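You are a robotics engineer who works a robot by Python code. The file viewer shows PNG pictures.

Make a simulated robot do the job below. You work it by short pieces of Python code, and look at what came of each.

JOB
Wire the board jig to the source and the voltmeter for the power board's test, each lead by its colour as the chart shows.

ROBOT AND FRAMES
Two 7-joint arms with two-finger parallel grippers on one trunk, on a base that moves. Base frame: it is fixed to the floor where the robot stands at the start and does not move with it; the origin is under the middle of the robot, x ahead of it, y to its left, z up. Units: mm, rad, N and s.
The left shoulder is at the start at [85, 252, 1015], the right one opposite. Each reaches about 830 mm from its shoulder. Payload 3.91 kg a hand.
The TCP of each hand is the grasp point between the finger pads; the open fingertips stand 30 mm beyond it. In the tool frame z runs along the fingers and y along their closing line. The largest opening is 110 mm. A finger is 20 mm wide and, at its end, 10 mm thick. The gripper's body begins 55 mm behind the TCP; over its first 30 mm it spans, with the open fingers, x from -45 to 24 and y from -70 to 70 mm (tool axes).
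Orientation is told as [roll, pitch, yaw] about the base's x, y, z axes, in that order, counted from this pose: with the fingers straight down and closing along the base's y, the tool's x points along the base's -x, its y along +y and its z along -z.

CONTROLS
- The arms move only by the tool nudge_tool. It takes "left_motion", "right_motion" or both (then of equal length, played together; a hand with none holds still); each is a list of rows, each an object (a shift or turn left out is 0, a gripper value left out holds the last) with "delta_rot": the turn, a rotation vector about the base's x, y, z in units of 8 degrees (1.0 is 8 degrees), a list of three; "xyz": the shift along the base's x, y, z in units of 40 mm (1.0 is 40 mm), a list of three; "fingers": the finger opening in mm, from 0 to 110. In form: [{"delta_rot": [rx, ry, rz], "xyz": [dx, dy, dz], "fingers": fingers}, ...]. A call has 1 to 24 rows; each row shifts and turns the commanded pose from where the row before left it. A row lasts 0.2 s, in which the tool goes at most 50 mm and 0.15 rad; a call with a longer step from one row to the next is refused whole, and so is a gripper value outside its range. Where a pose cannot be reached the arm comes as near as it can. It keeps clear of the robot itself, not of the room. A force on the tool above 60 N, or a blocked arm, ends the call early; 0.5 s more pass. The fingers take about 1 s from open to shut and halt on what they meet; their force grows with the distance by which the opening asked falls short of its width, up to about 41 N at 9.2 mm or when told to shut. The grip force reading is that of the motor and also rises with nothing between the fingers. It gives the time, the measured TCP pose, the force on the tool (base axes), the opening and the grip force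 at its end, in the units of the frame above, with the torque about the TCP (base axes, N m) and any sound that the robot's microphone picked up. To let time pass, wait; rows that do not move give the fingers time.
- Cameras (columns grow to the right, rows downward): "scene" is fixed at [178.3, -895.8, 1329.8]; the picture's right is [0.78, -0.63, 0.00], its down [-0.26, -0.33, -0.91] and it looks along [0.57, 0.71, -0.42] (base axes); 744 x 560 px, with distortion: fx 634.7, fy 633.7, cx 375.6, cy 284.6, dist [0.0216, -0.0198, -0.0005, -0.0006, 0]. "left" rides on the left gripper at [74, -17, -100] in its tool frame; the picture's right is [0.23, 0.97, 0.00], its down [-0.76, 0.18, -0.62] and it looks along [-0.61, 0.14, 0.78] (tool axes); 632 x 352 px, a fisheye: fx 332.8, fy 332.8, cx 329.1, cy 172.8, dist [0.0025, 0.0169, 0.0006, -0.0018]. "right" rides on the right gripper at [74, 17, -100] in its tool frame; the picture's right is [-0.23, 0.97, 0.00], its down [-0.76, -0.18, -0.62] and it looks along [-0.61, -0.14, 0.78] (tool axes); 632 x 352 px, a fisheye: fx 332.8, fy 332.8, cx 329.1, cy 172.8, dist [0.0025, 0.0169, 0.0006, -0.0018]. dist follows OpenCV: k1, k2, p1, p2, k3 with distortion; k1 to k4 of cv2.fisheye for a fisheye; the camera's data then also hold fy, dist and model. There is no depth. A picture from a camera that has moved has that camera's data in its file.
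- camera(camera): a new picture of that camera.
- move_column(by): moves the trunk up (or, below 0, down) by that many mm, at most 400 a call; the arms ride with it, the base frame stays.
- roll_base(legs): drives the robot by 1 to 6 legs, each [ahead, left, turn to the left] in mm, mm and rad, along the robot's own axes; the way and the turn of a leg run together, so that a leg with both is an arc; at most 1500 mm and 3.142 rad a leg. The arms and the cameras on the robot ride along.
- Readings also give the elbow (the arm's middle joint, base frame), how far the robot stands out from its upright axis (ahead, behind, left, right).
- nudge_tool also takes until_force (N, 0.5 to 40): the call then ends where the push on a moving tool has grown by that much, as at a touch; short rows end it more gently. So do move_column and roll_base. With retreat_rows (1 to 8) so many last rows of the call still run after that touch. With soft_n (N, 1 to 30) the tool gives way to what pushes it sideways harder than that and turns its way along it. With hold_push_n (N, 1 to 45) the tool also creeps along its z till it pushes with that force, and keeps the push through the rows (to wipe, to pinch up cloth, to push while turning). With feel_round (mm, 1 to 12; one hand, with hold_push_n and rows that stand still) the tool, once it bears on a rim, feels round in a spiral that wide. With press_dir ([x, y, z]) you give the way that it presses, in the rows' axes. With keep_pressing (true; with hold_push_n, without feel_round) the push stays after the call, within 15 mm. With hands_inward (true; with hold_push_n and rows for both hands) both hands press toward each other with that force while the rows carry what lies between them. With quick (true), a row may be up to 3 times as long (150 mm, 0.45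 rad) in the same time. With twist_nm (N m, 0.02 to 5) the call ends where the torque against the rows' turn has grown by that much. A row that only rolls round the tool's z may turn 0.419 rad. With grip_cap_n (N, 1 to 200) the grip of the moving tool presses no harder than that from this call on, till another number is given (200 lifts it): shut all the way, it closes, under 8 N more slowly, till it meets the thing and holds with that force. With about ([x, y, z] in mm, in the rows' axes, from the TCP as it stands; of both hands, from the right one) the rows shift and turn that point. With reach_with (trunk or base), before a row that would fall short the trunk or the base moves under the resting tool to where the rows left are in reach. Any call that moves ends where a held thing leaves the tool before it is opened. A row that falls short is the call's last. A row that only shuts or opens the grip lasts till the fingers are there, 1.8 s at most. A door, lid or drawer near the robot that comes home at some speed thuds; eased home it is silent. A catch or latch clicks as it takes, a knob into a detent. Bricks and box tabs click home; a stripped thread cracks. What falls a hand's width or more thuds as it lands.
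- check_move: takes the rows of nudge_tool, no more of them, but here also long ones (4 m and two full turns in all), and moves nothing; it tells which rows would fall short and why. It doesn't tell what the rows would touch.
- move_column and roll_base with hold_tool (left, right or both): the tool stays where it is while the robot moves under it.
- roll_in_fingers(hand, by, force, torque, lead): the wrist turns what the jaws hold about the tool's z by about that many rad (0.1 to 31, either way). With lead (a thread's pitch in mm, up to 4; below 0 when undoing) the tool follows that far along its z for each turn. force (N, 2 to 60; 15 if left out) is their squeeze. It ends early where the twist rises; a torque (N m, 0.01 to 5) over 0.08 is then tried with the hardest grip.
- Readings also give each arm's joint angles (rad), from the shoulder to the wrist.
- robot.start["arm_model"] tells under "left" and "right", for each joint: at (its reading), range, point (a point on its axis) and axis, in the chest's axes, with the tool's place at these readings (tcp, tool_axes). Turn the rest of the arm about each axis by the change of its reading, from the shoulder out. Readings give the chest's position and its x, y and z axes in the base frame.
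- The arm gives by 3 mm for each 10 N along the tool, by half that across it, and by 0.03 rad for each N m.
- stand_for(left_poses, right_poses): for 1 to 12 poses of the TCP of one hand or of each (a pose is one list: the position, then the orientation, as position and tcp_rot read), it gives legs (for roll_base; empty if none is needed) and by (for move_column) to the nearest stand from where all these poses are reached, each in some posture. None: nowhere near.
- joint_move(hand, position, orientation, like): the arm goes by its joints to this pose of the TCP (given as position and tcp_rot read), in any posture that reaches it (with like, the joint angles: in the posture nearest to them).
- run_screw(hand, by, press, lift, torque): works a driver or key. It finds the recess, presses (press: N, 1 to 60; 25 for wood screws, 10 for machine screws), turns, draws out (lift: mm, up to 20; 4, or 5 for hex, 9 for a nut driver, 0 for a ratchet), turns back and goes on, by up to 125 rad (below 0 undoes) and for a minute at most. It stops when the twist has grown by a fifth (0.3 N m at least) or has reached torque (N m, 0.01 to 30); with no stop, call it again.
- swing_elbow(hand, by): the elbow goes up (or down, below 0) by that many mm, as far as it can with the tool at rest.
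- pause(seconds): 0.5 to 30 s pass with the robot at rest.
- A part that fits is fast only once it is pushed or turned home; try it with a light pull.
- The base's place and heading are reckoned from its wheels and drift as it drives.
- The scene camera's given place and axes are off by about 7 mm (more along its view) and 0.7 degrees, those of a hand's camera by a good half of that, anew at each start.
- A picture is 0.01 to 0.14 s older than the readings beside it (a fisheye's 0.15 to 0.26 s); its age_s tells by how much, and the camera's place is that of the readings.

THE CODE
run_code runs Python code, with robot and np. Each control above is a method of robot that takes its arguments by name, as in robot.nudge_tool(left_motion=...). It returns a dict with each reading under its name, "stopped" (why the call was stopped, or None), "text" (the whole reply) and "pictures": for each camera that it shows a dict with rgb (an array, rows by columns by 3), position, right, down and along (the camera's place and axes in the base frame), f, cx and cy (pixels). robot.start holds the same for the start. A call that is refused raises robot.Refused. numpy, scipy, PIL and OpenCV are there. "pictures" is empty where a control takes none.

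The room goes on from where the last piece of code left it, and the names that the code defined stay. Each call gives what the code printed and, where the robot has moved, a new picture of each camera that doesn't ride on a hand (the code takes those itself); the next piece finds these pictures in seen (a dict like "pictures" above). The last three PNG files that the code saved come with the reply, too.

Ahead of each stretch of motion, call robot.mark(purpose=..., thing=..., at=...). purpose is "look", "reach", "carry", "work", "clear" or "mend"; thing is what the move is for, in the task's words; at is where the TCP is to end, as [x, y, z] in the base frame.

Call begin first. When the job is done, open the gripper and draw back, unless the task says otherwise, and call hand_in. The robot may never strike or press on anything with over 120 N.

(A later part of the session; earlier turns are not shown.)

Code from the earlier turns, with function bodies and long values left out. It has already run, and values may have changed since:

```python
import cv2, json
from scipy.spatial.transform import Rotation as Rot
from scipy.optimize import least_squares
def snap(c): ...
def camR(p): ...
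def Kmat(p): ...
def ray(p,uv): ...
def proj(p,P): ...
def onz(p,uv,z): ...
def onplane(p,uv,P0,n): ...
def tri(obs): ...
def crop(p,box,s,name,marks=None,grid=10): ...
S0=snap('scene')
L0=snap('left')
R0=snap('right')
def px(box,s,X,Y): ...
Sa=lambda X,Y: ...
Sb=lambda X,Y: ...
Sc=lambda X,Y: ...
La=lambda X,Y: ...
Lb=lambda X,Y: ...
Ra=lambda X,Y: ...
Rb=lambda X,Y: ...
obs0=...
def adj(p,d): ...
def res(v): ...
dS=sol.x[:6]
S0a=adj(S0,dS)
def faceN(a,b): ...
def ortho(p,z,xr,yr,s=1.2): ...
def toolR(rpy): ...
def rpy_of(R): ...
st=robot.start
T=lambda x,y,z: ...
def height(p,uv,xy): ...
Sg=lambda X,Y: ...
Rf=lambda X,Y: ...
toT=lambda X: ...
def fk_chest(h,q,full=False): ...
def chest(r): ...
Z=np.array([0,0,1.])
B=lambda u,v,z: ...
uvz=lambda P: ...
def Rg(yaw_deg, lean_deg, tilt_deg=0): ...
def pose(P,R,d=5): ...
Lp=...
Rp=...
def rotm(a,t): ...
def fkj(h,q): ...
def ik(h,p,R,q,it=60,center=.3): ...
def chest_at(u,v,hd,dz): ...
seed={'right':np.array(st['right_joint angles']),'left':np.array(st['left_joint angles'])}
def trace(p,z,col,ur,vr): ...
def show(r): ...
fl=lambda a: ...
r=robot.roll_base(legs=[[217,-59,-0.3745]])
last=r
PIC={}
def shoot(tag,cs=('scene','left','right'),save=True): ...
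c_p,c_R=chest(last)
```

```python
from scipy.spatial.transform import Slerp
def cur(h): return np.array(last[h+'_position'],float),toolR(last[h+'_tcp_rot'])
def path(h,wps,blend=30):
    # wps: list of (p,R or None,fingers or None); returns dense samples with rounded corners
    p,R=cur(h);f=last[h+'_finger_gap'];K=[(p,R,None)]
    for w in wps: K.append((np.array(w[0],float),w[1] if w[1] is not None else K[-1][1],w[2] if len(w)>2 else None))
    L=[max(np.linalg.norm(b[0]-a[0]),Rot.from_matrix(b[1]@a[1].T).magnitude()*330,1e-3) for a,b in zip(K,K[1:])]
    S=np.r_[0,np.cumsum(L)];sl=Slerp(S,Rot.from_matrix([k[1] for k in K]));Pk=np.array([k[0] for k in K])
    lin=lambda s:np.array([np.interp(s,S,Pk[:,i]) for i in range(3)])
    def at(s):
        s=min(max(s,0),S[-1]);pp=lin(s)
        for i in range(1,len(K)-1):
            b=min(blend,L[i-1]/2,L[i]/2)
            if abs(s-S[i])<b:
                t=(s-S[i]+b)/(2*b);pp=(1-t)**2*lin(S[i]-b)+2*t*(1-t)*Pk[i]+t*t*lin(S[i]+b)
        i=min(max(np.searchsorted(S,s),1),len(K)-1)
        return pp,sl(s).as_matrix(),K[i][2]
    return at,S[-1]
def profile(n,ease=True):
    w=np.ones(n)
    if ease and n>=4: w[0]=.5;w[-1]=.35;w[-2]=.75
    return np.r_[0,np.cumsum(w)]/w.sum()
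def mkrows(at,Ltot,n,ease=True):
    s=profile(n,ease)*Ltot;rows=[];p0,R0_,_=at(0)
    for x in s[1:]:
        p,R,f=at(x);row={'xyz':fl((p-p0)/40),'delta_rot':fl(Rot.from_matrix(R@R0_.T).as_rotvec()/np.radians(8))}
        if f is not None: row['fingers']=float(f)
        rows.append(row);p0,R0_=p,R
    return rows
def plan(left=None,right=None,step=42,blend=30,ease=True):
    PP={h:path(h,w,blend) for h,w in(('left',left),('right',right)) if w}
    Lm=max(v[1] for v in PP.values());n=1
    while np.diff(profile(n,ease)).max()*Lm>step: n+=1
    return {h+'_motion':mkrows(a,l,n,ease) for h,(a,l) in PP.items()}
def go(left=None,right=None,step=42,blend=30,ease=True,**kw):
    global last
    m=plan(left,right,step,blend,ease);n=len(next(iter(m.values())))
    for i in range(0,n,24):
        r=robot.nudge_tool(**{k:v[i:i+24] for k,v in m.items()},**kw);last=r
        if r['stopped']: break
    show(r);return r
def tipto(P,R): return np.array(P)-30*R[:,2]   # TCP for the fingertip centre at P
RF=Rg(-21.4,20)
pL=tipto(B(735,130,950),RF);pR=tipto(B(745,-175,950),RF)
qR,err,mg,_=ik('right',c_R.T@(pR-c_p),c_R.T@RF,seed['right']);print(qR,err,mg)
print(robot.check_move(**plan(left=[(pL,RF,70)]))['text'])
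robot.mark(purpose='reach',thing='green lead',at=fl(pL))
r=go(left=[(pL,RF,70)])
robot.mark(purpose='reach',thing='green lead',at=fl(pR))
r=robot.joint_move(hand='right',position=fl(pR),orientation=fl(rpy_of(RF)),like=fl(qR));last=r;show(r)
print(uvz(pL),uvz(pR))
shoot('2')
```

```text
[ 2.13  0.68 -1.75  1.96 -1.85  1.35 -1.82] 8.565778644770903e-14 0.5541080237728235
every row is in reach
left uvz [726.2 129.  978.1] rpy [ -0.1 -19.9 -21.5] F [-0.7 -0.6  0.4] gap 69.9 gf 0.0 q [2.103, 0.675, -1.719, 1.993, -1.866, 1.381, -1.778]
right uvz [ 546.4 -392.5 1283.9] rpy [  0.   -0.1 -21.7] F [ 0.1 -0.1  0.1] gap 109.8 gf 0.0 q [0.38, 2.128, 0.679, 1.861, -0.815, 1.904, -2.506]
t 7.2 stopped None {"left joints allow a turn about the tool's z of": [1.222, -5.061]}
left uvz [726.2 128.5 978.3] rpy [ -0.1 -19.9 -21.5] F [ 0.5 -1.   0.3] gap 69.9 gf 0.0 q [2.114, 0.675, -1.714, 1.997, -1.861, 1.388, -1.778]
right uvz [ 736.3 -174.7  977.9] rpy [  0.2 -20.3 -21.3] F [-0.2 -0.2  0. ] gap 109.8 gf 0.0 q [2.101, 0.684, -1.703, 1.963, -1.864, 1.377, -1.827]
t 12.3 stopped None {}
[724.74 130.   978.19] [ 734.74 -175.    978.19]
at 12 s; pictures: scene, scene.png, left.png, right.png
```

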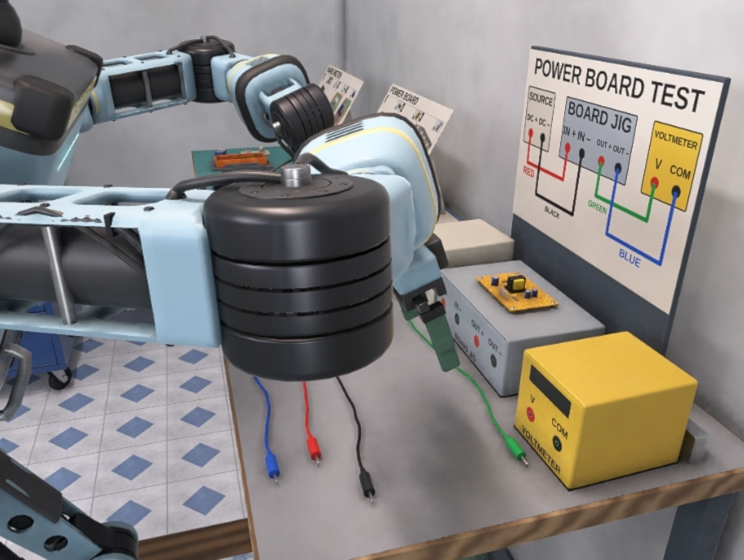

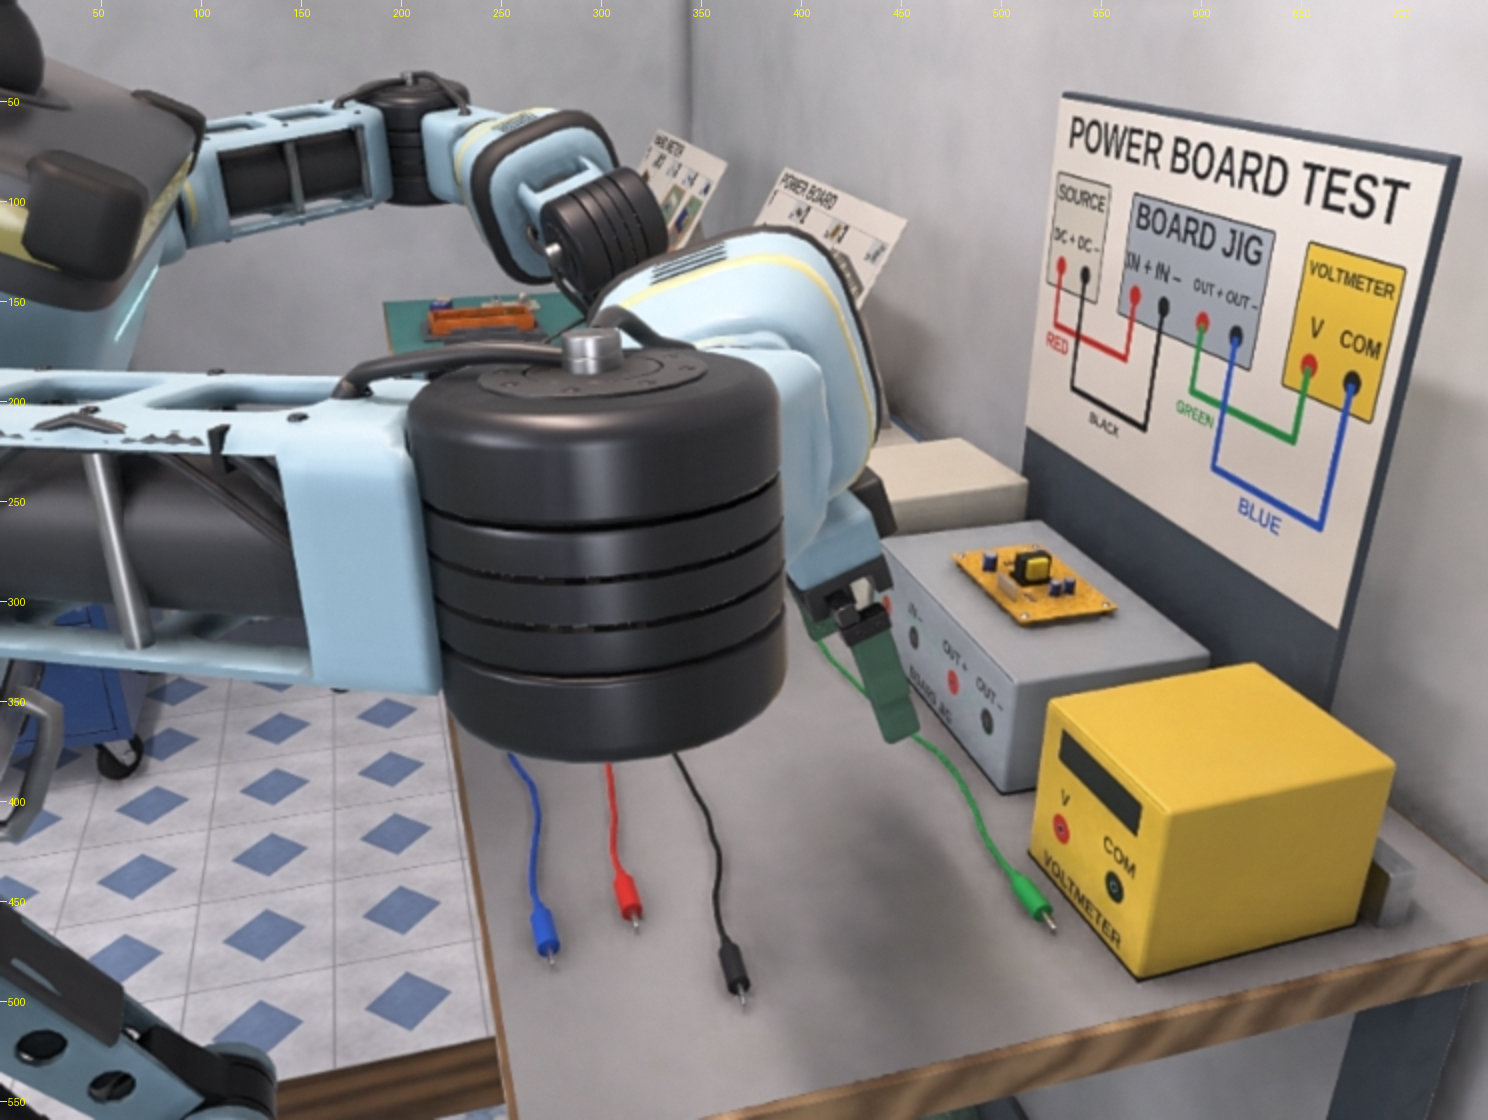

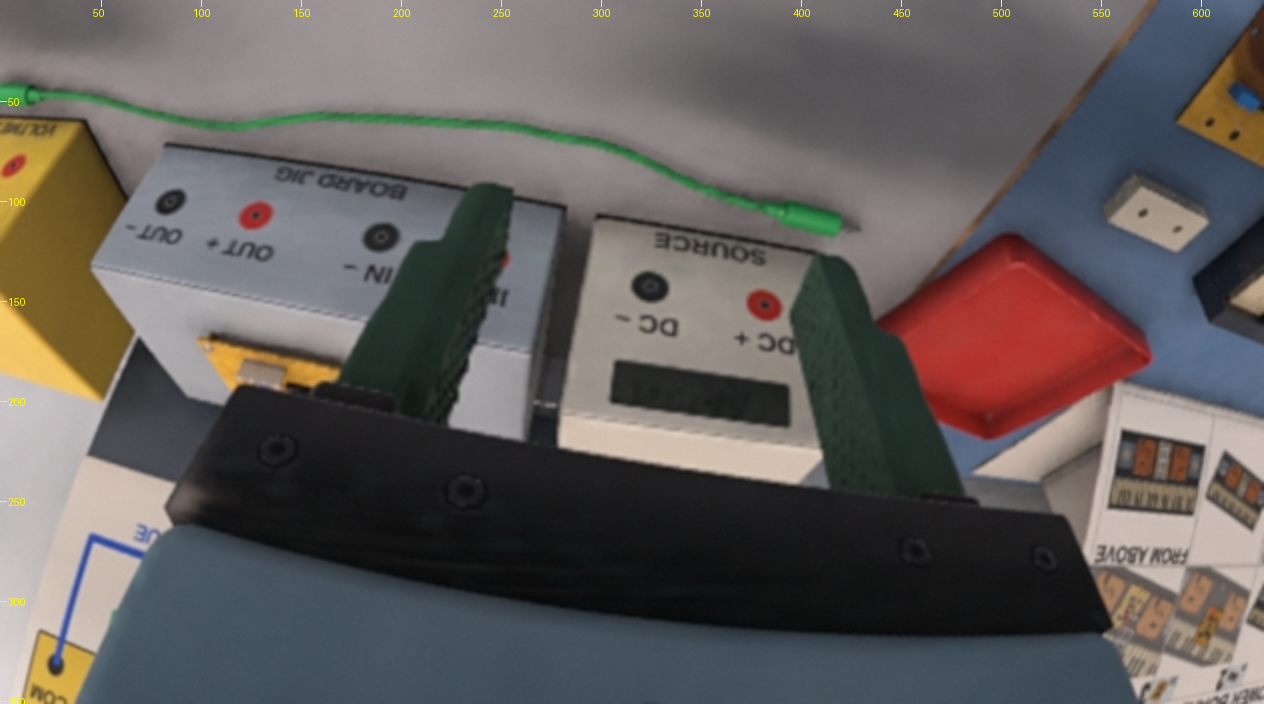

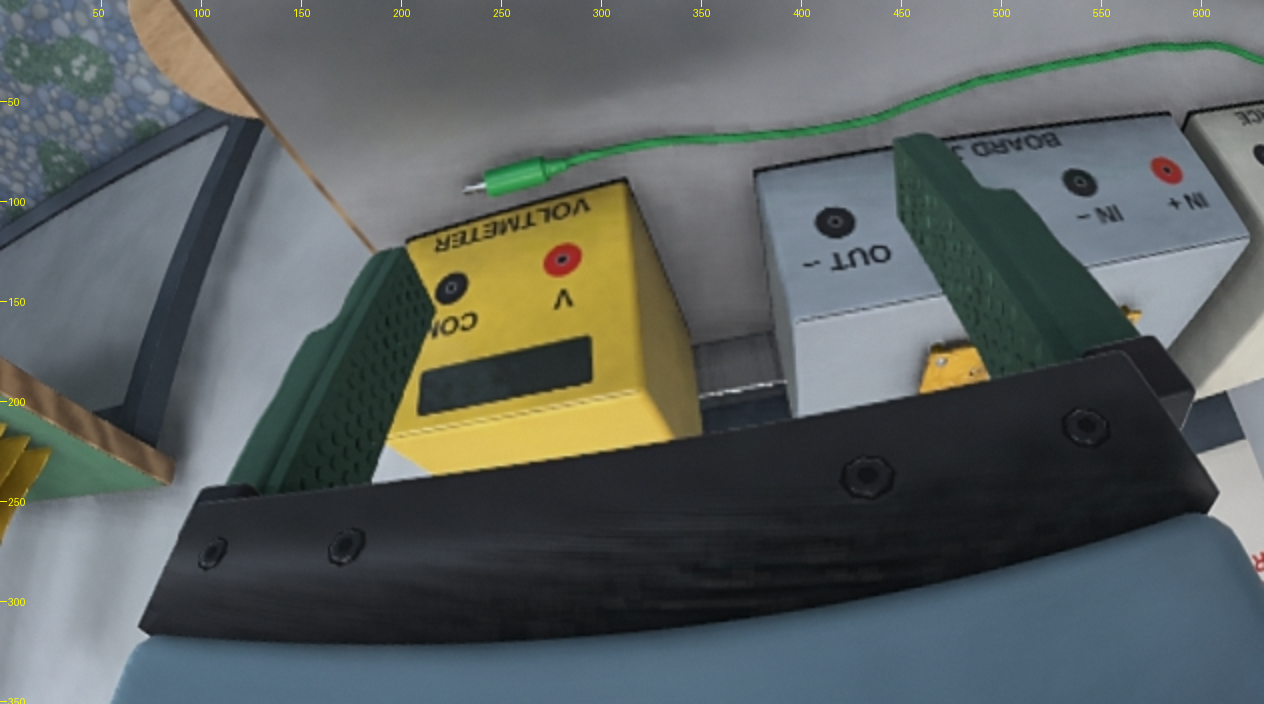

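```python
from scipy import ndimage as ndi
def blob(p,uv,r=14,s=4):
    x0=max(int(round(uv[0]))-r,0);y0=max(int(round(uv[1]))-r,0)
    a=p['rgb'][y0:int(round(uv[1]))+r+1,x0:int(round(uv[0]))+r+1].astype(np.float32)
    a=cv2.resize(a,None,fx=s,fy=s,interpolation=cv2.INTER_CUBIC)
    bg=np.median(np.r_[a[0],a[-1],a[:,0],a[:,-1]],axis=0)
    d=np.linalg.norm(a-bg,axis=2);cx=int((uv[0]-x0+.5)*s);cy=int((uv[1]-y0+.5)*s)
    k=max(int(r*s/3),4);th=np.percentile(d[max(cy-k,0):cy+k,max(cx-k,0):cx+k],80)*.55
    m=ndi.binary_fill_holes(d>th);m=ndi.binary_opening(m,iterations=3);lab,n=ndi.label(m)
    l=lab[cy,cx]
    if l==0: return None,0
    yy,xx=np.nonzero(lab==l)
    return np.array([x0+(xx.mean()+.5)/s-.5,y0+(yy.mean()+.5)/s-.5]),len(xx)/s/s
for c,p in(('left',L0),('right',R0)):
    p=dict(p);p['tp']=np.array(st[c+'_position']);p['tR']=toolR(st[c+'_tcp_rot']);p['gap']=st[c+'_finger_gap'];p['cam']=c;PIC['0'+c[0].upper()]=p
PIC['0S']=dict(S0,cam='scene')
H=lambda X,Y:px((0,0),2,X,Y)
guess={'0S':{'DC+':Sa(131,246),'DC-':Sa(184,296),'IN+':Sa(254,373),'IN-':Sa(308,435),'OUT+':Sa(386,524),'OUT-':Sa(455,604),'V':Sa(602,818),'COM':Sa(709,934)},
'0L':{'V':La(229,835),'COM':La(129,776)},
'1L':{'OUT-':H(531,270),'OUT+':H(584,280),'IN-':H(654,294),'IN+':H(707,305),'DC-':H(778,318),'DC+':H(828,327)},
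'1R':{'COM':H(833,283),'V':H(889,271),'IN-':H(1103,242),'IN+':H(1143,234),'DC-':H(1196,225),'DC+':H(1230,215)},
'2L':{'V':H(14,166),'OUT-':H(171,201),'OUT+':H(256,215),'IN-':H(380,237),'DC-':H(650,286),'DC+':H(764,304)},
'2R':{'COM':H(452,288),'V':H(562,259),'OUT-':H(835,222),'IN-':H(1079,182),'IN+':H(1166,170)}}
OBS=[]
for k,g in guess.items():
    for n,uv in g.items():
        c,a=blob(PIC[k],uv,r=12 if k[0]=='2' else (9 if k=='0S' else 7));print(k,n,np.array(uv),c,a)
        OBS.append((k,n,c if c is not None and np.linalg.norm(c-uv)<1.2 else np.array(uv),.35))
crop(PIC['2R'],(160,55,500,200),4,'a.png',grid=20)
crop(PIC['1L'],(160,70,500,200),4,'b.png',grid=20)
crop(PIC['2L'],(160,70,500,200),4,'c.png',grid=20)
```

```text
0S DC+ [412.25 271.  ] [412.31 271.03] 24.375
0S DC- [425.5 283.5] [425.49 283.58] 28.5625
0S IN+ [443.   302.75] [442.91 302.78] 31.1875
0S IN- [456.5  318.25] [456.49 318.4 ] 36.9375
0S OUT+ [476.  340.5] [476.06 340.79] 43.4375
0S OUT- [493.25 360.5 ] [493.09 360.37] 55.5
0S V [530. 414.] [530.1  414.16] 83.0
0S COM [556.75 443.  ] [556.69 443.22] 99.4375
0L V [ 45.3 166.5] [ 45.52 166.56] 32.75
0L COM [ 25.3 154.7] [ 25.58 154.87] 33.75
1L OUT- [265.  134.5] [264.88 134.75] 23.125
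1L OUT+ [291.5 139.5] [291.96 139.94] 25.375
1L IN- [326.5 146.5] [326.45 146.63] 26.5625
1L IN+ [353. 152.] [353.01 152.  ] 21.75
1L DC- [388.5 158.5] [388.68 159.  ] 24.75
1L DC+ [413.5 163. ] [413.76 162.63] 18.5625
1R COM [416. 141.] [416.47 141.26] 33.625
1R V [444. 135.] [444.03 135.15] 35.125
1R IN- [551.  120.5] [550.96 120.43] 25.0
1R IN+ [571.  116.5] [571.21 116.9 ] 18.8125
1R DC- [597.5 112. ] [597.  111.9] 20.6875
1R DC+ [614.5 107. ] [614.46 107.42] 17.875
2L V [ 6.5 82.5] [ 6.48 82.51] 73.8125
2L OUT- [ 85. 100.] [ 84.85 100.62] 132.9375
2L OUT+ [127.5 107. ] [127.48 107.44] 161.5
2L IN- [189.5 118. ] [190.21 118.24] 198.4375
2L DC- [324.5 142.5] [324.64 143.02] 216.875
2L DC+ [381.5 151.5] [381.67 152.27] 195.125
2R COM [225.5 143.5] [225.36 143.78] 189.3125
2R V [280.5 129. ] [280.88 129.47] 230.625
2R OUT- [417.  110.5] [417.18 110.85] 244.3125
2R IN- [539.   90.5] [539.48  90.88] 176.0625
2R IN+ [582.5  84.5] [582.85  84.81] 141.125
at 12 s; pictures: a.png, b.png, c.png
```

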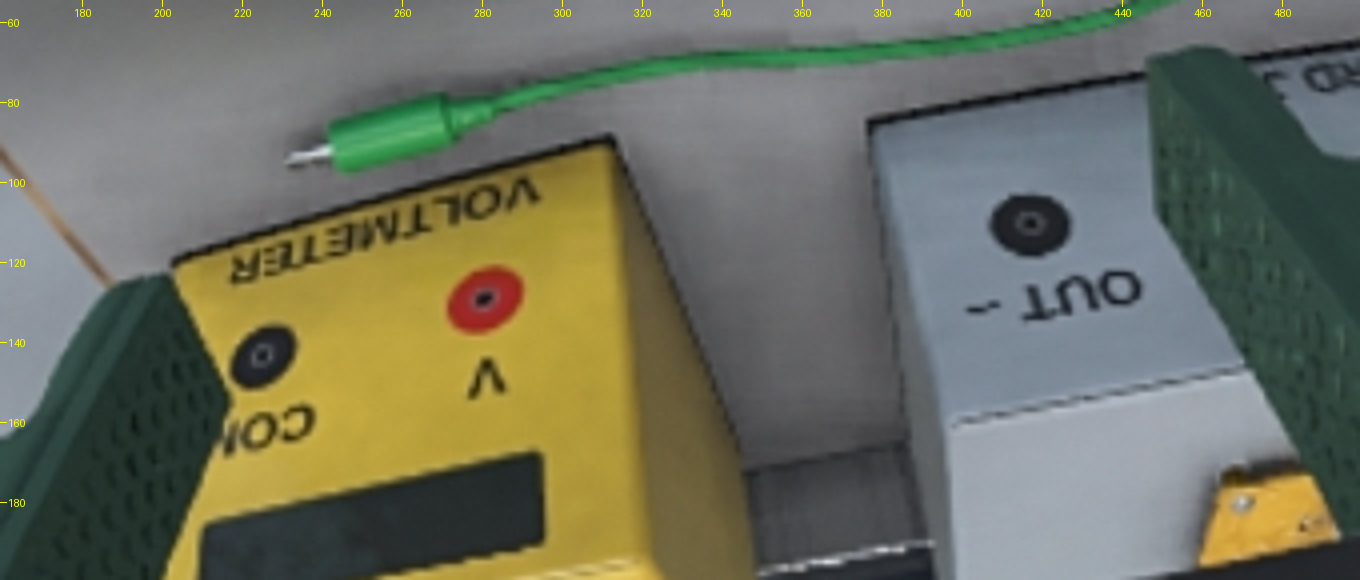

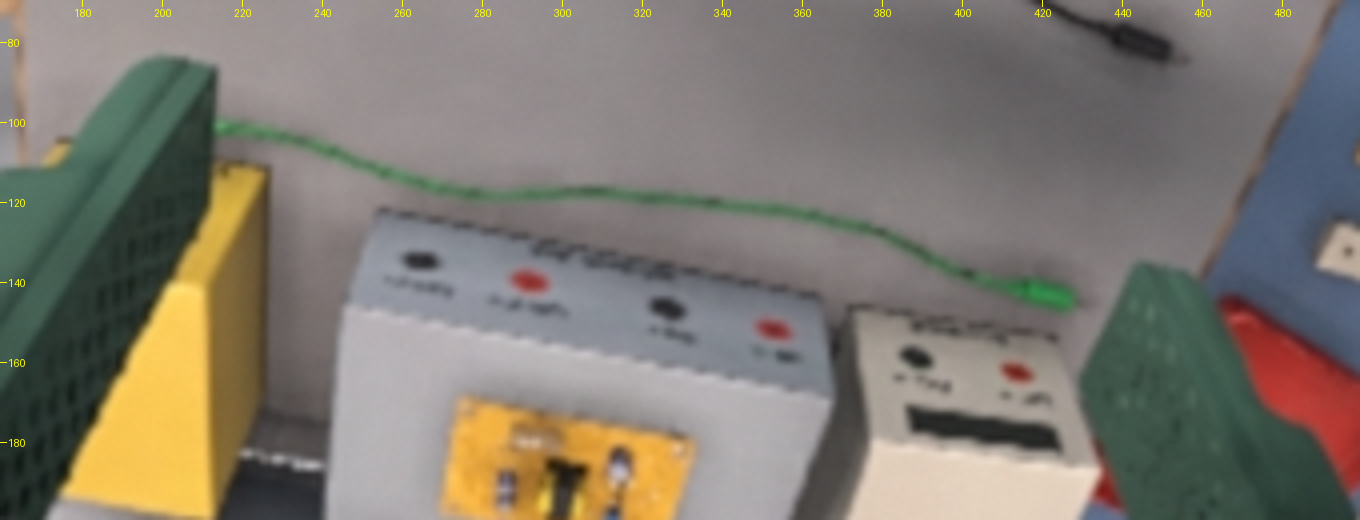

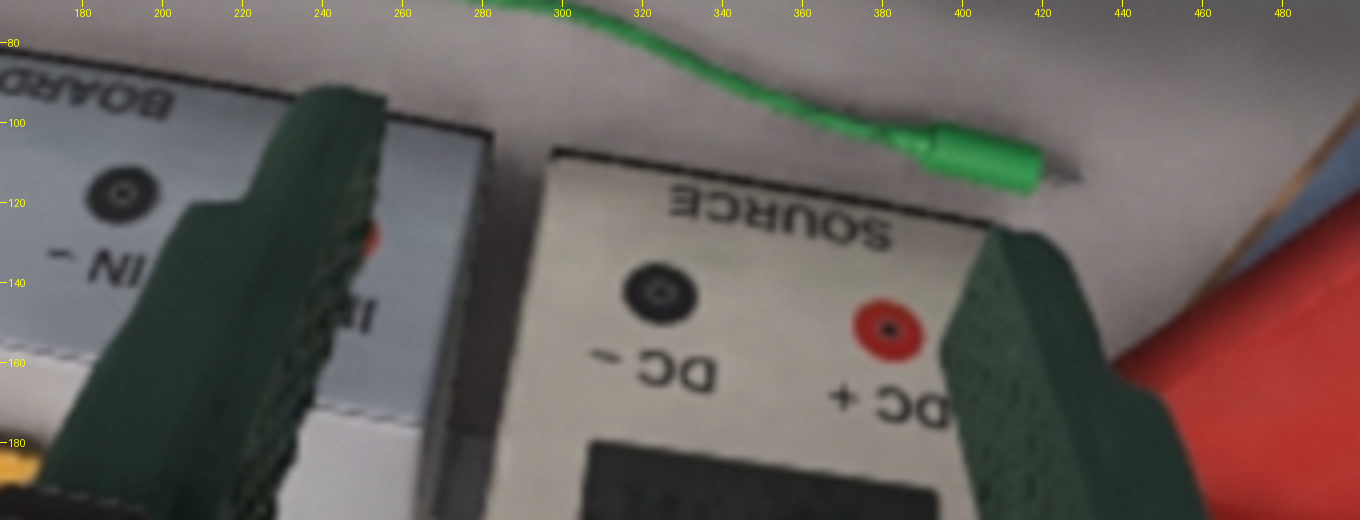

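```python
A2R=lambda X,Y:px((160,55),4,X,Y);A1L=lambda X,Y:px((160,70),4,X,Y)
for k,o in obs0.items():
    if k in('V','COM') or 'tip' in k: continue
    for c,uv in o.items(): OBS.append(('0'+c,k,np.array(uv),.6))
for k,n,uv in [('0S','greenL',Sc(1243,148)),('0S','src_bl',Sa(100,300)),('0S','src_br',Sa(213,412)),('0S','jig_bl',Sa(222,428)),('0S','jig_br',Sa(486,750)),('0S','jig_tr',Sa(511,529)),('0S','jig_tl',Sa(239,240)),
 ('2R','greenR',A2R(391,133)),('2R','vm_br',A2R(171,260)),('2R','vm_bl',A2R(613,134)),('2R','jig_br',A2R(866,121)),('2R','jig_tr',A2R(950,423)),('2R','jig_bl',H(1170,112)),('2R','jig_tl',H(1249,238)),('2R','src_br',H(1187,112)),
 ('2L','greenL',A1L(981,159)),('2L','src_br',A1L(551,149)),('2L','jig_bl',A1L(494,131)),('2L','jig_br',H(165,143)),('2L','vm_bl',H(86,119)),('2L','jig_tr',H(92,263)),('2L','jig_tl',A1L(420,424)),
 ('1L','greenL',A1L(1048,297)),('1L','blackL',A1L(1142,43)),('1L','blackR',H(421,21)),('1L','redL',H(984,123)),('1L','blueL',H(995,59)),('1L','jig_br',A1L(378,208)),('1L','vm_bl',A1L(269,165)),('1L','jig_tr',A1L(345,305)),('1L','jig_tl',A1L(831,397)),('1L','pcb',H(1036,122)),
 ('1R','blackR',H(838,55)),('1R','greenR',H(865,235)),('1R','blackL',H(1240,53)),('1R','greenL',H(1227,177)),('1R','vm_br',H(795,266))]:
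    OBS.append((k,n,np.array(uv),.7))
# tool-fixed features: (picture, kind, sx, sy, uv)
TOBS=[('2R','tip',1,-1,A2R(168,273)),('2R','tip',-1,-1,A2R(231,403)),('2R','tip',1,1,A2R(1146,62)),('2R','tip',-1,1,A2R(1154,208)),
('1L','tip',1,-1,A1L(217,68)),('1L','tip',1,1,A1L(1134,262)),('1L','tip',-1,1,A1L(1079,378)),
('2L','tip',1,-1,A1L(387,98)),('2L','tip',1,1,A1L(990,228)),('2L','tip',-1,1,A1L(938,348))]
for k,L_ in(('1L',[(277,450),(465,491),(915,551),(1044,558)]),('1R',[(212,553),(346,546),(867,476),(1086,426)])):
    for (kind,sy),q in zip([('s2',-1),('s1',-1),('s1',1),('s2',1)],L_):
        TOBS.append((k,kind,1,sy,H(*q)))
TOBS+=[('1L','hu',1,-1,H(166,508)),('1L','hu',1,1,H(1113,626)),('1R','hu',1,-1,H(139,628)),('1R','hu',1,1,H(1218,494)),('1L','hl',1,-1,H(240,383)),('1L','hl',1,1,H(1064,514)),('1R','hl',1,-1,H(197,502)),('1R','hl',1,1,H(1121,353))][:0]
CAL={'left':np.zeros(6),'right':np.zeros(6),'scene':dS.copy(),'odo':np.zeros(3),'tool':np.array([10,30,24,25,50,-62.])}
def fix(p,cal=None,tag=None,extra=None):
    cal=cal or CAL
    if p['cam']=='scene': return adj(p,cal['scene'])
    d=cal[p['cam']];q=adj(p,np.r_[p['tR']@d[:3],p['tR']@d[3:]])
    if extra is not None: q=adj(q,extra)
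    if tag and tag[0]=='0':
        o=cal['odo'];Rz=rotm(Z,o[2]);q=adj(q,np.r_[Rz@q['position']-q['position']+[o[0],o[1],0],0,0,o[2]])
    return q
W={}
def bundle(verbose=True):
    global CAL
    names=sorted({o[1] for o in OBS if sum(x[1]==o[1] for x in OBS)>1});ob=[o for o in OBS if o[1] in names]
    tags=sorted({o[0] for o in ob if o[0][-1]!='S'})
    for n in names:
        if n not in W: W[n]=tri([(fix(PIC[o[0]],tag=o[0]),o[2]) for o in ob if o[1]==n])[0]
    by={}
    for o in ob: by.setdefault(o[0],[]).append(o)
    def unpack(v):
        cal={'left':v[0:6],'right':v[6:12],'scene':v[12:18],'odo':v[18:21],'tool':v[21:27]}
        ex=dict(zip(tags,v[27:27+6*len(tags)].reshape(-1,6)));X=dict(zip(names,v[27+6*len(tags):].reshape(-1,3)));return cal,ex,X
    def res(v,rep=False):
        cal,ex,X=unpack(v);r=[]
        for k,os_ in by.items():
            e=proj(fix(PIC[k],cal,k,ex.get(k)),np.array([X[o[1]] for o in os_]))-np.array([o[2] for o in os_])
            r.append((e/np.array([o[3] for o in os_])[:,None]).ravel())
            if rep: print(k,'rms',np.sqrt((e**2).mean()).round(2),[(o[1],x.round(1)) for o,x in zip(os_,e) if np.abs(x).max()>1.2])
        t=cal['tool'];cache={}
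        for k,kind,sx,sy,uv in TOBS:
            p=PIC[k];x={'tip':[sx*t[0],sy*p['gap']/2,t[1]],'s1':[t[2],sy*t[3],t[5]],'s2':[t[2],sy*t[4],t[5]]}[kind]
            if k not in cache: cache[k]=fix(p,cal)
            e=proj(cache[k],p['tp']+p['tR']@x)-uv;r.append(e/(1. if kind=='tip' else .6))
            if rep: print('  ',k,kind,sx,sy,e.round(1),end='')
        for h in('left','right'): r+=[cal[h][:3]/3,cal[h][3:]/.005]
        r+=[cal['scene'][:3]/7,cal['scene'][3:]/.009,cal['odo']/[5,5,.01],(t-[10,30,24,25,50,-62])/[.7,1,1.5,20,20,10]]
        for k in tags: r.append(ex[k]/[.4,.4,.4,.001,.001,.001])
        zs=np.array([X[n][2] for n in['DC+','DC-','IN+','IN-','OUT+','OUT-','V','COM']]);r.append((zs-zs.mean())/.3)
        zs=np.array([X[n][2] for n in names if n[:-1] in('green','red','black','blue')]);r.append((zs-zs.mean())/.5)
        return np.concatenate(r)
    v0=np.r_[CAL['left'],CAL['right'],CAL['scene'],CAL['odo'],CAL['tool'],np.zeros(6*len(tags)),np.array([W[n] for n in names]).ravel()]
    s=least_squares(res,v0,x_scale='jac',loss='soft_l1',f_scale=2,max_nfev=25)
    CAL,ex,X=unpack(s.x);W.update(X)
    if verbose:
        res(s.x,True);print();print('cost',s.cost)
        for k,v in CAL.items(): print(k,v*([1,1,1,57.3,57.3,57.3] if k in('left','right','scene') else 1))
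        for n in names: print(n,uvz(W[n]))
    return ex
ex=bundle()
```

```text
0S rms 0.32 [('greenL', array([1. , 1.2]))]
0L rms 0.19 []
1L rms 0.37 [('blackR', array([-1.2, -0.3]))]
1R rms 0.32 []
2L rms 0.19 []
2R rms 0.14 []
0R rms 0.24 []
   2R tip 1 -1 [1.4 2. ]   2R tip -1 -1 [1.2 0.4]   2R tip 1 1 [0.8 1.7]   2R tip -1 1 [0.8 2.3]   1L tip 1 -1 [ 1.5 -1. ]   1L tip 1 1 [ 2.7 -0.5]   1L tip -1 1 [ 2.1 -0.5]   2L tip 1 -1 [ 2.1 -0.4]   2L tip 1 1 [-1.2 -1.4]   2L tip -1 1 [-0.9 -1.2]   1L s2 1 -1 [-0.2 -0. ]   1L s1 1 -1 [0.2 0.2]   1L s1 1 1 [-0.3  0.2]   1L s2 1 1 [-0.5  0.4]   1R s2 1 -1 [-0.4  0.1]   1R s1 1 -1 [-0.3 -0.1]   1R s1 1 1 [ 0.  -0.3]   1R s2 1 1 [-0.2 -0.2]
cost 56.85213465595963
left [ 2.89  0.61 -2.23  0.14  0.14 -0.23]
right [-7.07  1.69  2.97 -0.42 -0.69  0.1 ]
scene [ 4.3   1.63 -9.25 -0.58 -0.2   0.41]
odo [-0.49  1.54 -0.  ]
tool [  9.06  29.63  19.47  25.84  47.14 -60.75]
COM [ 857.87 -286.63  860.01]
DC+ [864.49 201.71 859.93]
DC- [868.19 145.86 859.96]
IN+ [868.63  69.17 860.  ]
IN- [868.34  14.13 860.08]
OUT+ [868.14 -55.77 860.05]
OUT- [ 867.84 -110.44  860.12]
V [ 856.04 -231.03  860.03]
blackL [684.27 207.46 825.23]
blackR [ 647.93 -251.42  824.91]
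blueL [551.69 268.05 824.99]
blueR [ 553.34 -193.15  825.17]
greenL [833.96 215.99 825.46]
greenR [ 832.83 -245.98  824.8 ]
jig_bl [868.39  98.89 819.3 ]
jig_br [ 867.66 -140.31  819.59]
jig_tl [870.7   96.68 905.74]
jig_tr [ 869.39 -138.57  905.08]
pcb [596.2  347.87 818.75]
redL [615.03 284.34 825.12]
redR [ 604.25 -176.97  825.09]
src_br [870.85 113.94 818.73]
vm_bl [ 855.08 -199.45  818.84]
vm_br [ 858.78 -318.38  819.75]
vm_tl [ 856.39 -199.55  930.12]
at 12 s; pictures: none, as the robot has not moved
```

```python
ZT=819.
print(trace(fix(PIC['2R']),ZT+2.3,'green',(790,858),range(-220,-120,10)))
print(trace(fix(PIC['2L']),ZT+2.3,'green',(790,858),range(80,200,10)))
p=fix(PIC['2R'])
tip=onz(p,A2R(285,162),825.2);fr=onz(p,A2R(334,149),825.2);bk=onz(p,A2R(447,118),825.2);sr=onz(p,A2R(492,106),825.2)
print(uvz(tip),uvz(fr),uvz(bk),uvz(sr),np.linalg.norm(tip-fr),np.linalg.norm(fr-bk),np.linalg.norm(bk-sr))
o,d1=ray(p,A2R(384,107));o,d2=ray(p,A2R(398,160));print('dia',np.arccos(d1@d2)*np.linalg.norm(W['greenR']-o))
crop(PIC['2R'],(225,65,305,110),14,'a.png',grid=10)
```

```text
[[-220.    835.25    5.  ]
 [-210.    834.7     5.  ]
 [-200.    834.81    5.  ]
 [-190.    835.03    5.5 ]
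 [-180.    835.91    5.  ]
 [-170.    837.27    5.  ]
 [-160.    839.58    5.  ]
 [-150.    841.96    5.  ]
 [-140.    843.75    5.  ]
 [-130.    844.96    4.5 ]]
[[ 80.   821.91   5.  ]
 [ 90.   822.31   5.  ]
 [100.   821.77   5.  ]
 [110.   821.85   5.  ]
 [120.   823.53   5.5 ]
 [130.   825.99   5.5 ]
 [140.   829.59   5.5 ]
 [150.   832.81   5.5 ]
 [160.   835.31   5.  ]
 [170.   837.04   5.5 ]
 [180.   838.49   5.5 ]
 [190.   838.67   6.  ]]
[ 832.16 -271.84  825.2 ] [ 832.35 -259.44  825.2 ] [ 832.03 -231.77  825.2 ] [ 831.84 -221.13  825.2 ] 12.396310785984182 27.674841963279505 10.646903275568757
dia 12.540905881710556
at 12 s; pictures: a.png
```

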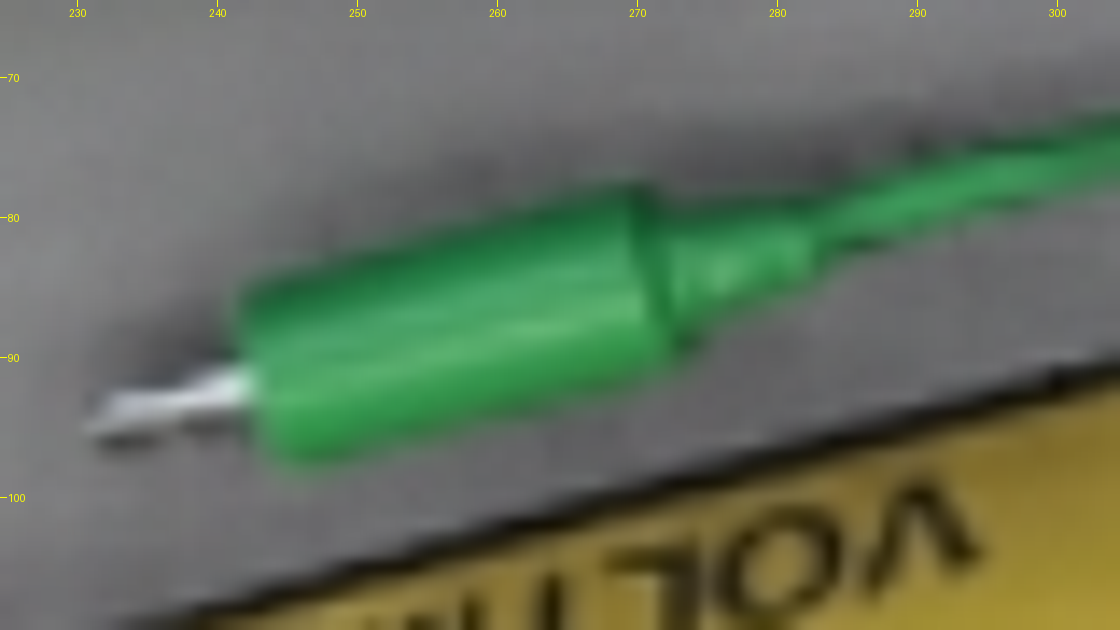

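```python
RH=Rg(-21.4,28)
hookL=B(850,143,ZT+4.7);hookR=B(855.5,-170,ZT+4.7)
pL=tipto(hookL-RH[:,2]*45,RH);pR=tipto(hookR-RH[:,2]*45,RH)
print(robot.check_move(**plan(left=[(pL,RH,0),(tipto(hookL,RH),RH)],right=[(pR,RH,0),(tipto(hookR,RH),RH)]))['text'])
robot.mark(purpose='reach',thing='green lead',at=fl(tipto(hookL,RH)))
r=go(left=[(pL,RH,0)],right=[(pR,RH,0)],step=30)
print(uvz(pL),uvz(pR))
shoot('3')
```

```text
every row is in reach
left uvz [814.7 142.9 890. ] rpy [ -0.1 -27.8 -21.4] F [ 0.2  0.1 -0.5] gap 0.0 gf 31.6 q [1.929, 0.6, -1.794, 1.689, -2.136, 1.134, -1.866]
right uvz [ 819.6 -170.8  889.6] rpy [ -0.3 -27.6 -21.3] F [-0.1  0.5  0.6] gap 0.0 gf 31.5 q [1.929, 0.552, -1.791, 1.646, -2.121, 1.141, -1.876]
t 14.1 stopped None {"left joints allow a turn about the tool's z of": [1.396, -5.585], "right joints allow a turn about the tool's z of": [5.585, -1.222]}
[814.79 143.   889.92] [ 820.29 -170.    889.92]
at 14 s; pictures: scene, scene.png, left.png, right.png
```

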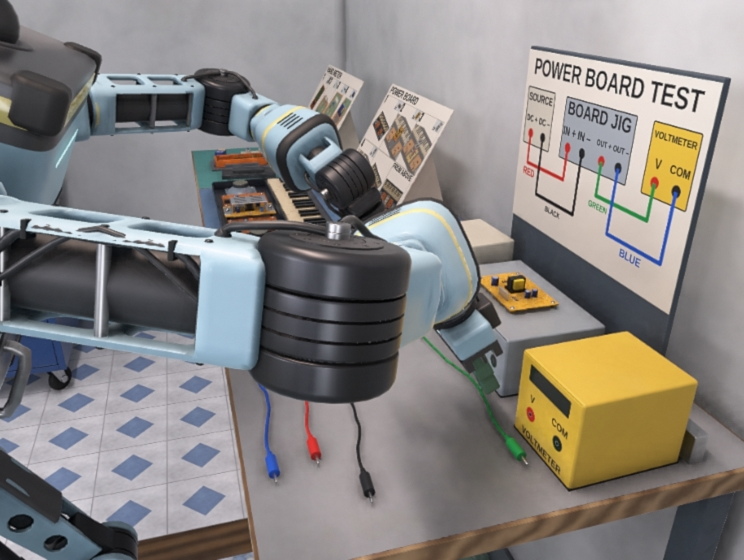

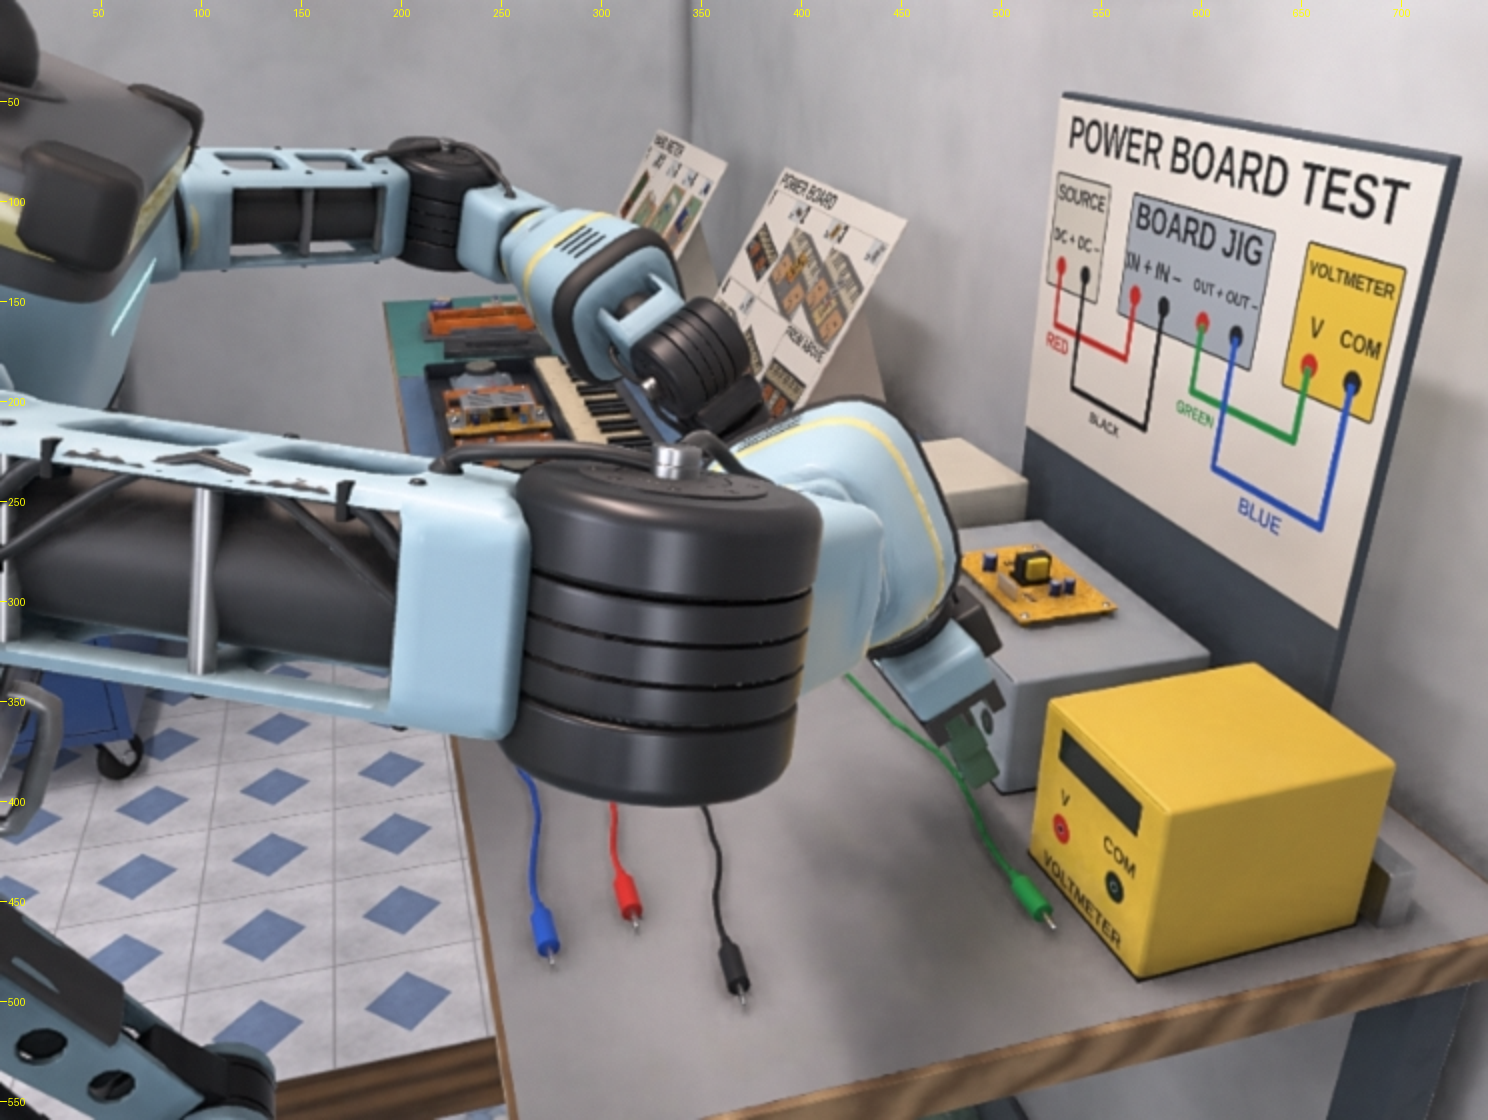

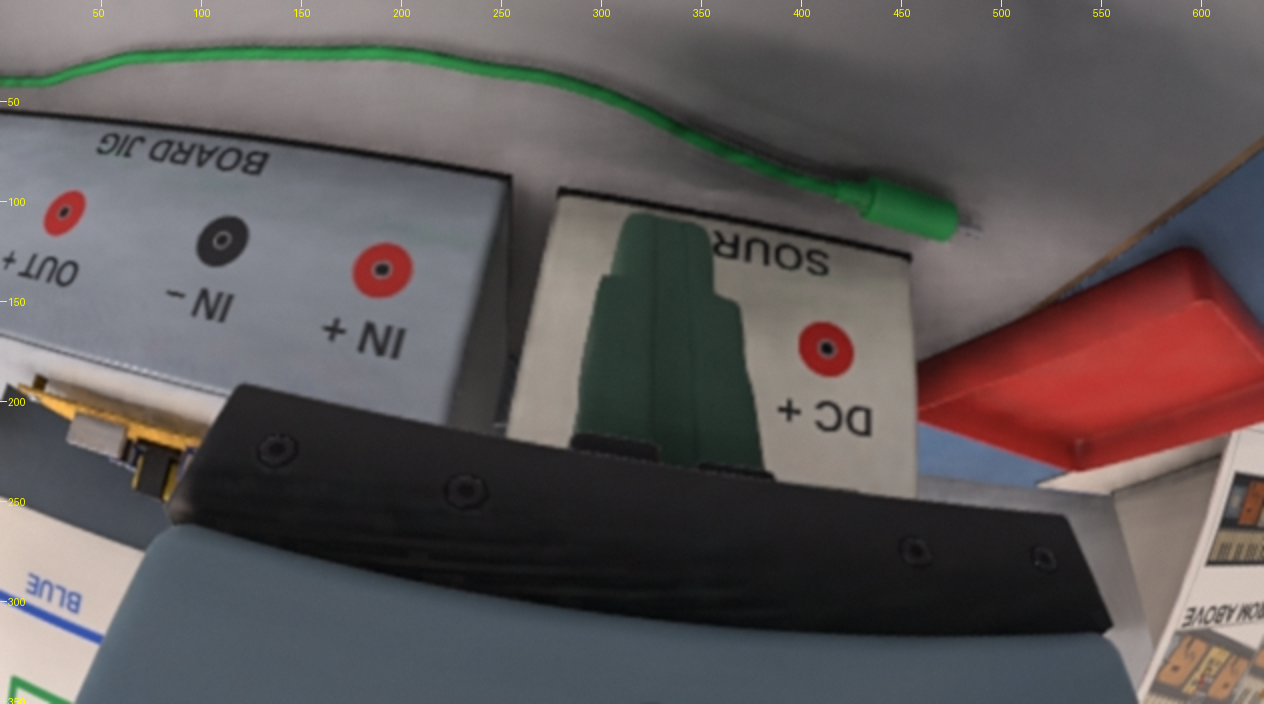

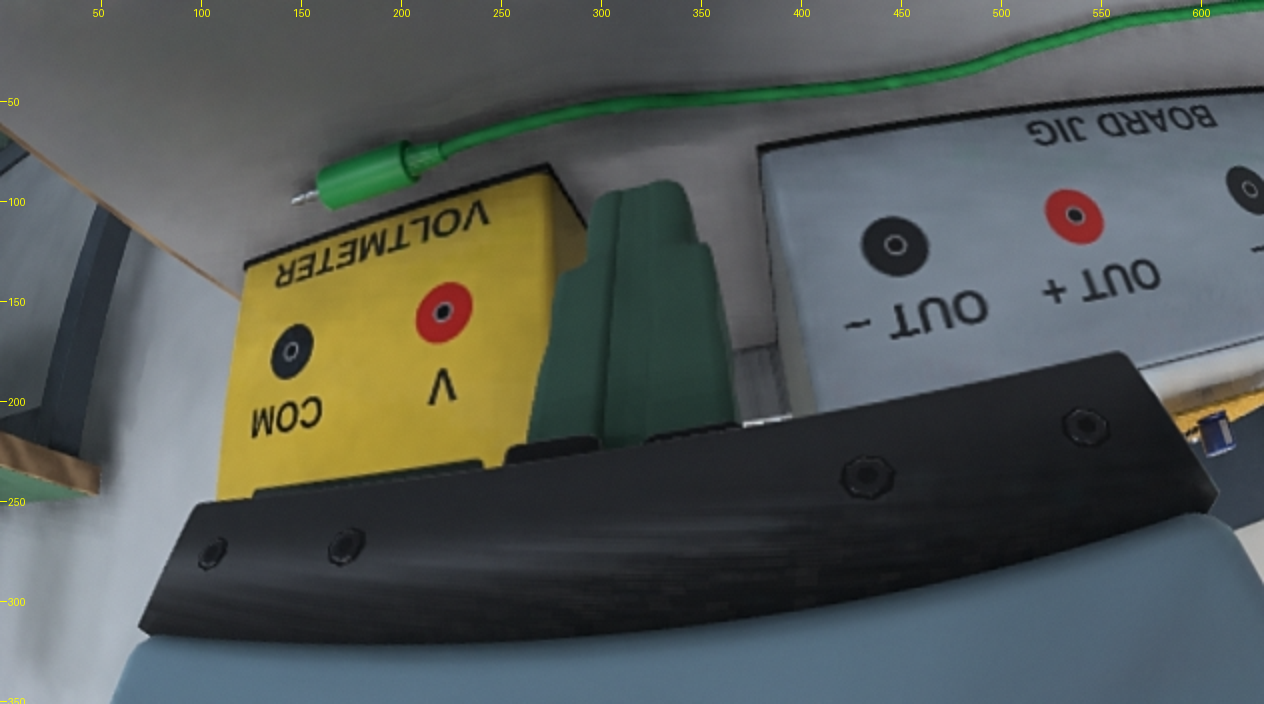

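```python
def addsock(k,names):
    p=fix(PIC[k],tag=k)
    for n in names:
        uv=proj(p,W[n]);rr=int(13*p['f']/np.linalg.norm(W[n]-p['position']))+3
        c,a=blob(PIC[k],uv,r=rr)
        print(k,n,uv,c,a)
        if c is not None and np.linalg.norm(c-uv)<6: OBS.append((k,n,c,.35))
addsock('3L',['OUT+','IN-','IN+','DC+']);addsock('3R',['COM','V','OUT-','OUT+'])
for k,n,uv in [('3L','jig_bl',H(513,176)),('3L','src_br',H(559,186)),('3L','src_bl',H(913,254)),('3R','vm_br',H(243,263)),('3R','vm_bl',H(549,163)),('3R','jig_br',H(757,146)),('3R','greenR',H(366,175)),('3L','greenL',H(911,210))]:
    OBS.append((k,n,np.array(uv),.7))
TOBS=[t for t in TOBS if not(t[0]=='2L')]
ex=bundle()
print(trace(fix(PIC['3R']),ZT+2.3,'green',(790,858),range(-190,-140,10)))
print(trace(fix(PIC['3L']),ZT+2.3,'green',(790,858),range(120,170,10)))
for k,n in(('3L','a.png'),('3R','b.png')):
    p=PIC[k];crop(p,(270,70,400,170),8,n,marks=[proj(fix(p),p['tp']+p['tR']@np.array([10,y,30])) for y in(-10,0,10)])
```

```text
3L OUT+ [ 30.47 104.42] [ 31.87 106.06] 313.5
3L IN- [109.14 118.25] [110.79 120.17] 487.125
3L IN+ [189.22 132.82] [190.85 134.86] 618.5625
3L DC+ [411.03 172.36] [412.53 174.12] 572.6875
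3R COM [144.84 172.36] [145.66 175.35] 418.9375
3R V [220.77 152.45] [221.61 155.91] 642.375
3R OUT- [446.56 119.3 ] [447.06 122.81] 768.875
3R OUT+ [535.97 104.67] [536.67 107.86] 592.3125
0S rms 0.33 [('greenL', array([0.7, 1.4]))]
0L rms 0.21 []
1L rms 0.4 [('blackR', array([-1.3, -0.4]))]
1R rms 0.32 []
2L rms 0.23 []
2R rms 0.13 []
0R rms 0.24 []
3L rms 0.18 []
3R rms 0.15 []
   2R tip 1 -1 [1.8 1.4]   2R tip -1 -1 [ 1.7 -0. ]   2R tip 1 1 [0.1 1.4]   2R tip -1 1 [0.1 2.2]   1L tip 1 -1 [ 2.1 -1.5]   1L tip 1 1 [ 2.2 -1.1]   1L tip -1 1 [ 1.4 -0.9]   1L s2 1 -1 [-0.1 -0.1]   1L s1 1 -1 [0.2 0.1]   1L s1 1 1 [-0.3  0.1]   1L s2 1 1 [-0.6  0.4]   1R s2 1 -1 [-0.4  0.1]   1R s1 1 -1 [-0.3 -0.1]   1R s1 1 1 [ 0.1 -0.2]   1R s2 1 1 [-0.1 -0.1]
cost 58.606758734908745
left [ 3.4   0.49 -2.86  0.13  0.02 -0.26]
right [-6.6   1.72  2.36 -0.44 -0.79  0.07]
scene [ 4.36  1.41 -8.16 -0.59 -0.25  0.44]
odo [-0.81  1.15 -0.  ]
tool [  9.16  29.72  19.69  25.94  47.33 -61.31]
COM [ 858.21 -286.39  861.33]
DC+ [864.5  202.26 861.22]
DC- [868.23 146.31 861.23]
IN+ [868.79  69.6  861.34]
IN- [868.57  14.58 861.35]
OUT+ [868.38 -55.29 861.34]
OUT- [ 868.13 -110.16  861.42]
V [ 856.37 -230.78  861.35]
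blackL [684.35 207.7  826.32]
blackR [ 648.23 -251.28  825.96]
blueL [551.63 268.15 826.07]
blueR [ 553.52 -193.12  826.23]
greenL [833.61 216.44 826.42]
greenR [ 833.19 -245.77  825.93]
jig_bl [868.74  99.59 820.28]
jig_br [ 867.94 -139.93  820.55]
jig_tl [870.71  97.13 907.01]
jig_tr [ 869.61 -138.26  906.32]
pcb [596.08 348.   819.97]
redL [615.01 284.58 826.21]
redR [ 604.45 -176.89  826.16]
src_bl [862.84 235.16 819.28]
src_br [870.99 114.55 819.48]
vm_bl [ 855.54 -199.08  820.14]
vm_br [ 859.02 -318.16  820.87]
vm_tl [ 856.56 -199.36  931.47]
[[-190.    838.2     5.  ]
 [-180.    838.92    5.  ]
 [-170.    840.27    5.  ]
 [-160.    842.75    5.  ]
 [-150.    844.77    5.  ]]
[[120.   824.03   4.5 ]
 [130.   826.31   5.  ]
 [140.   829.8    5.  ]
 [150.   833.35   5.  ]
 [160.   835.91   5.5 ]]
at 14 s; pictures: a.png, b.png
```

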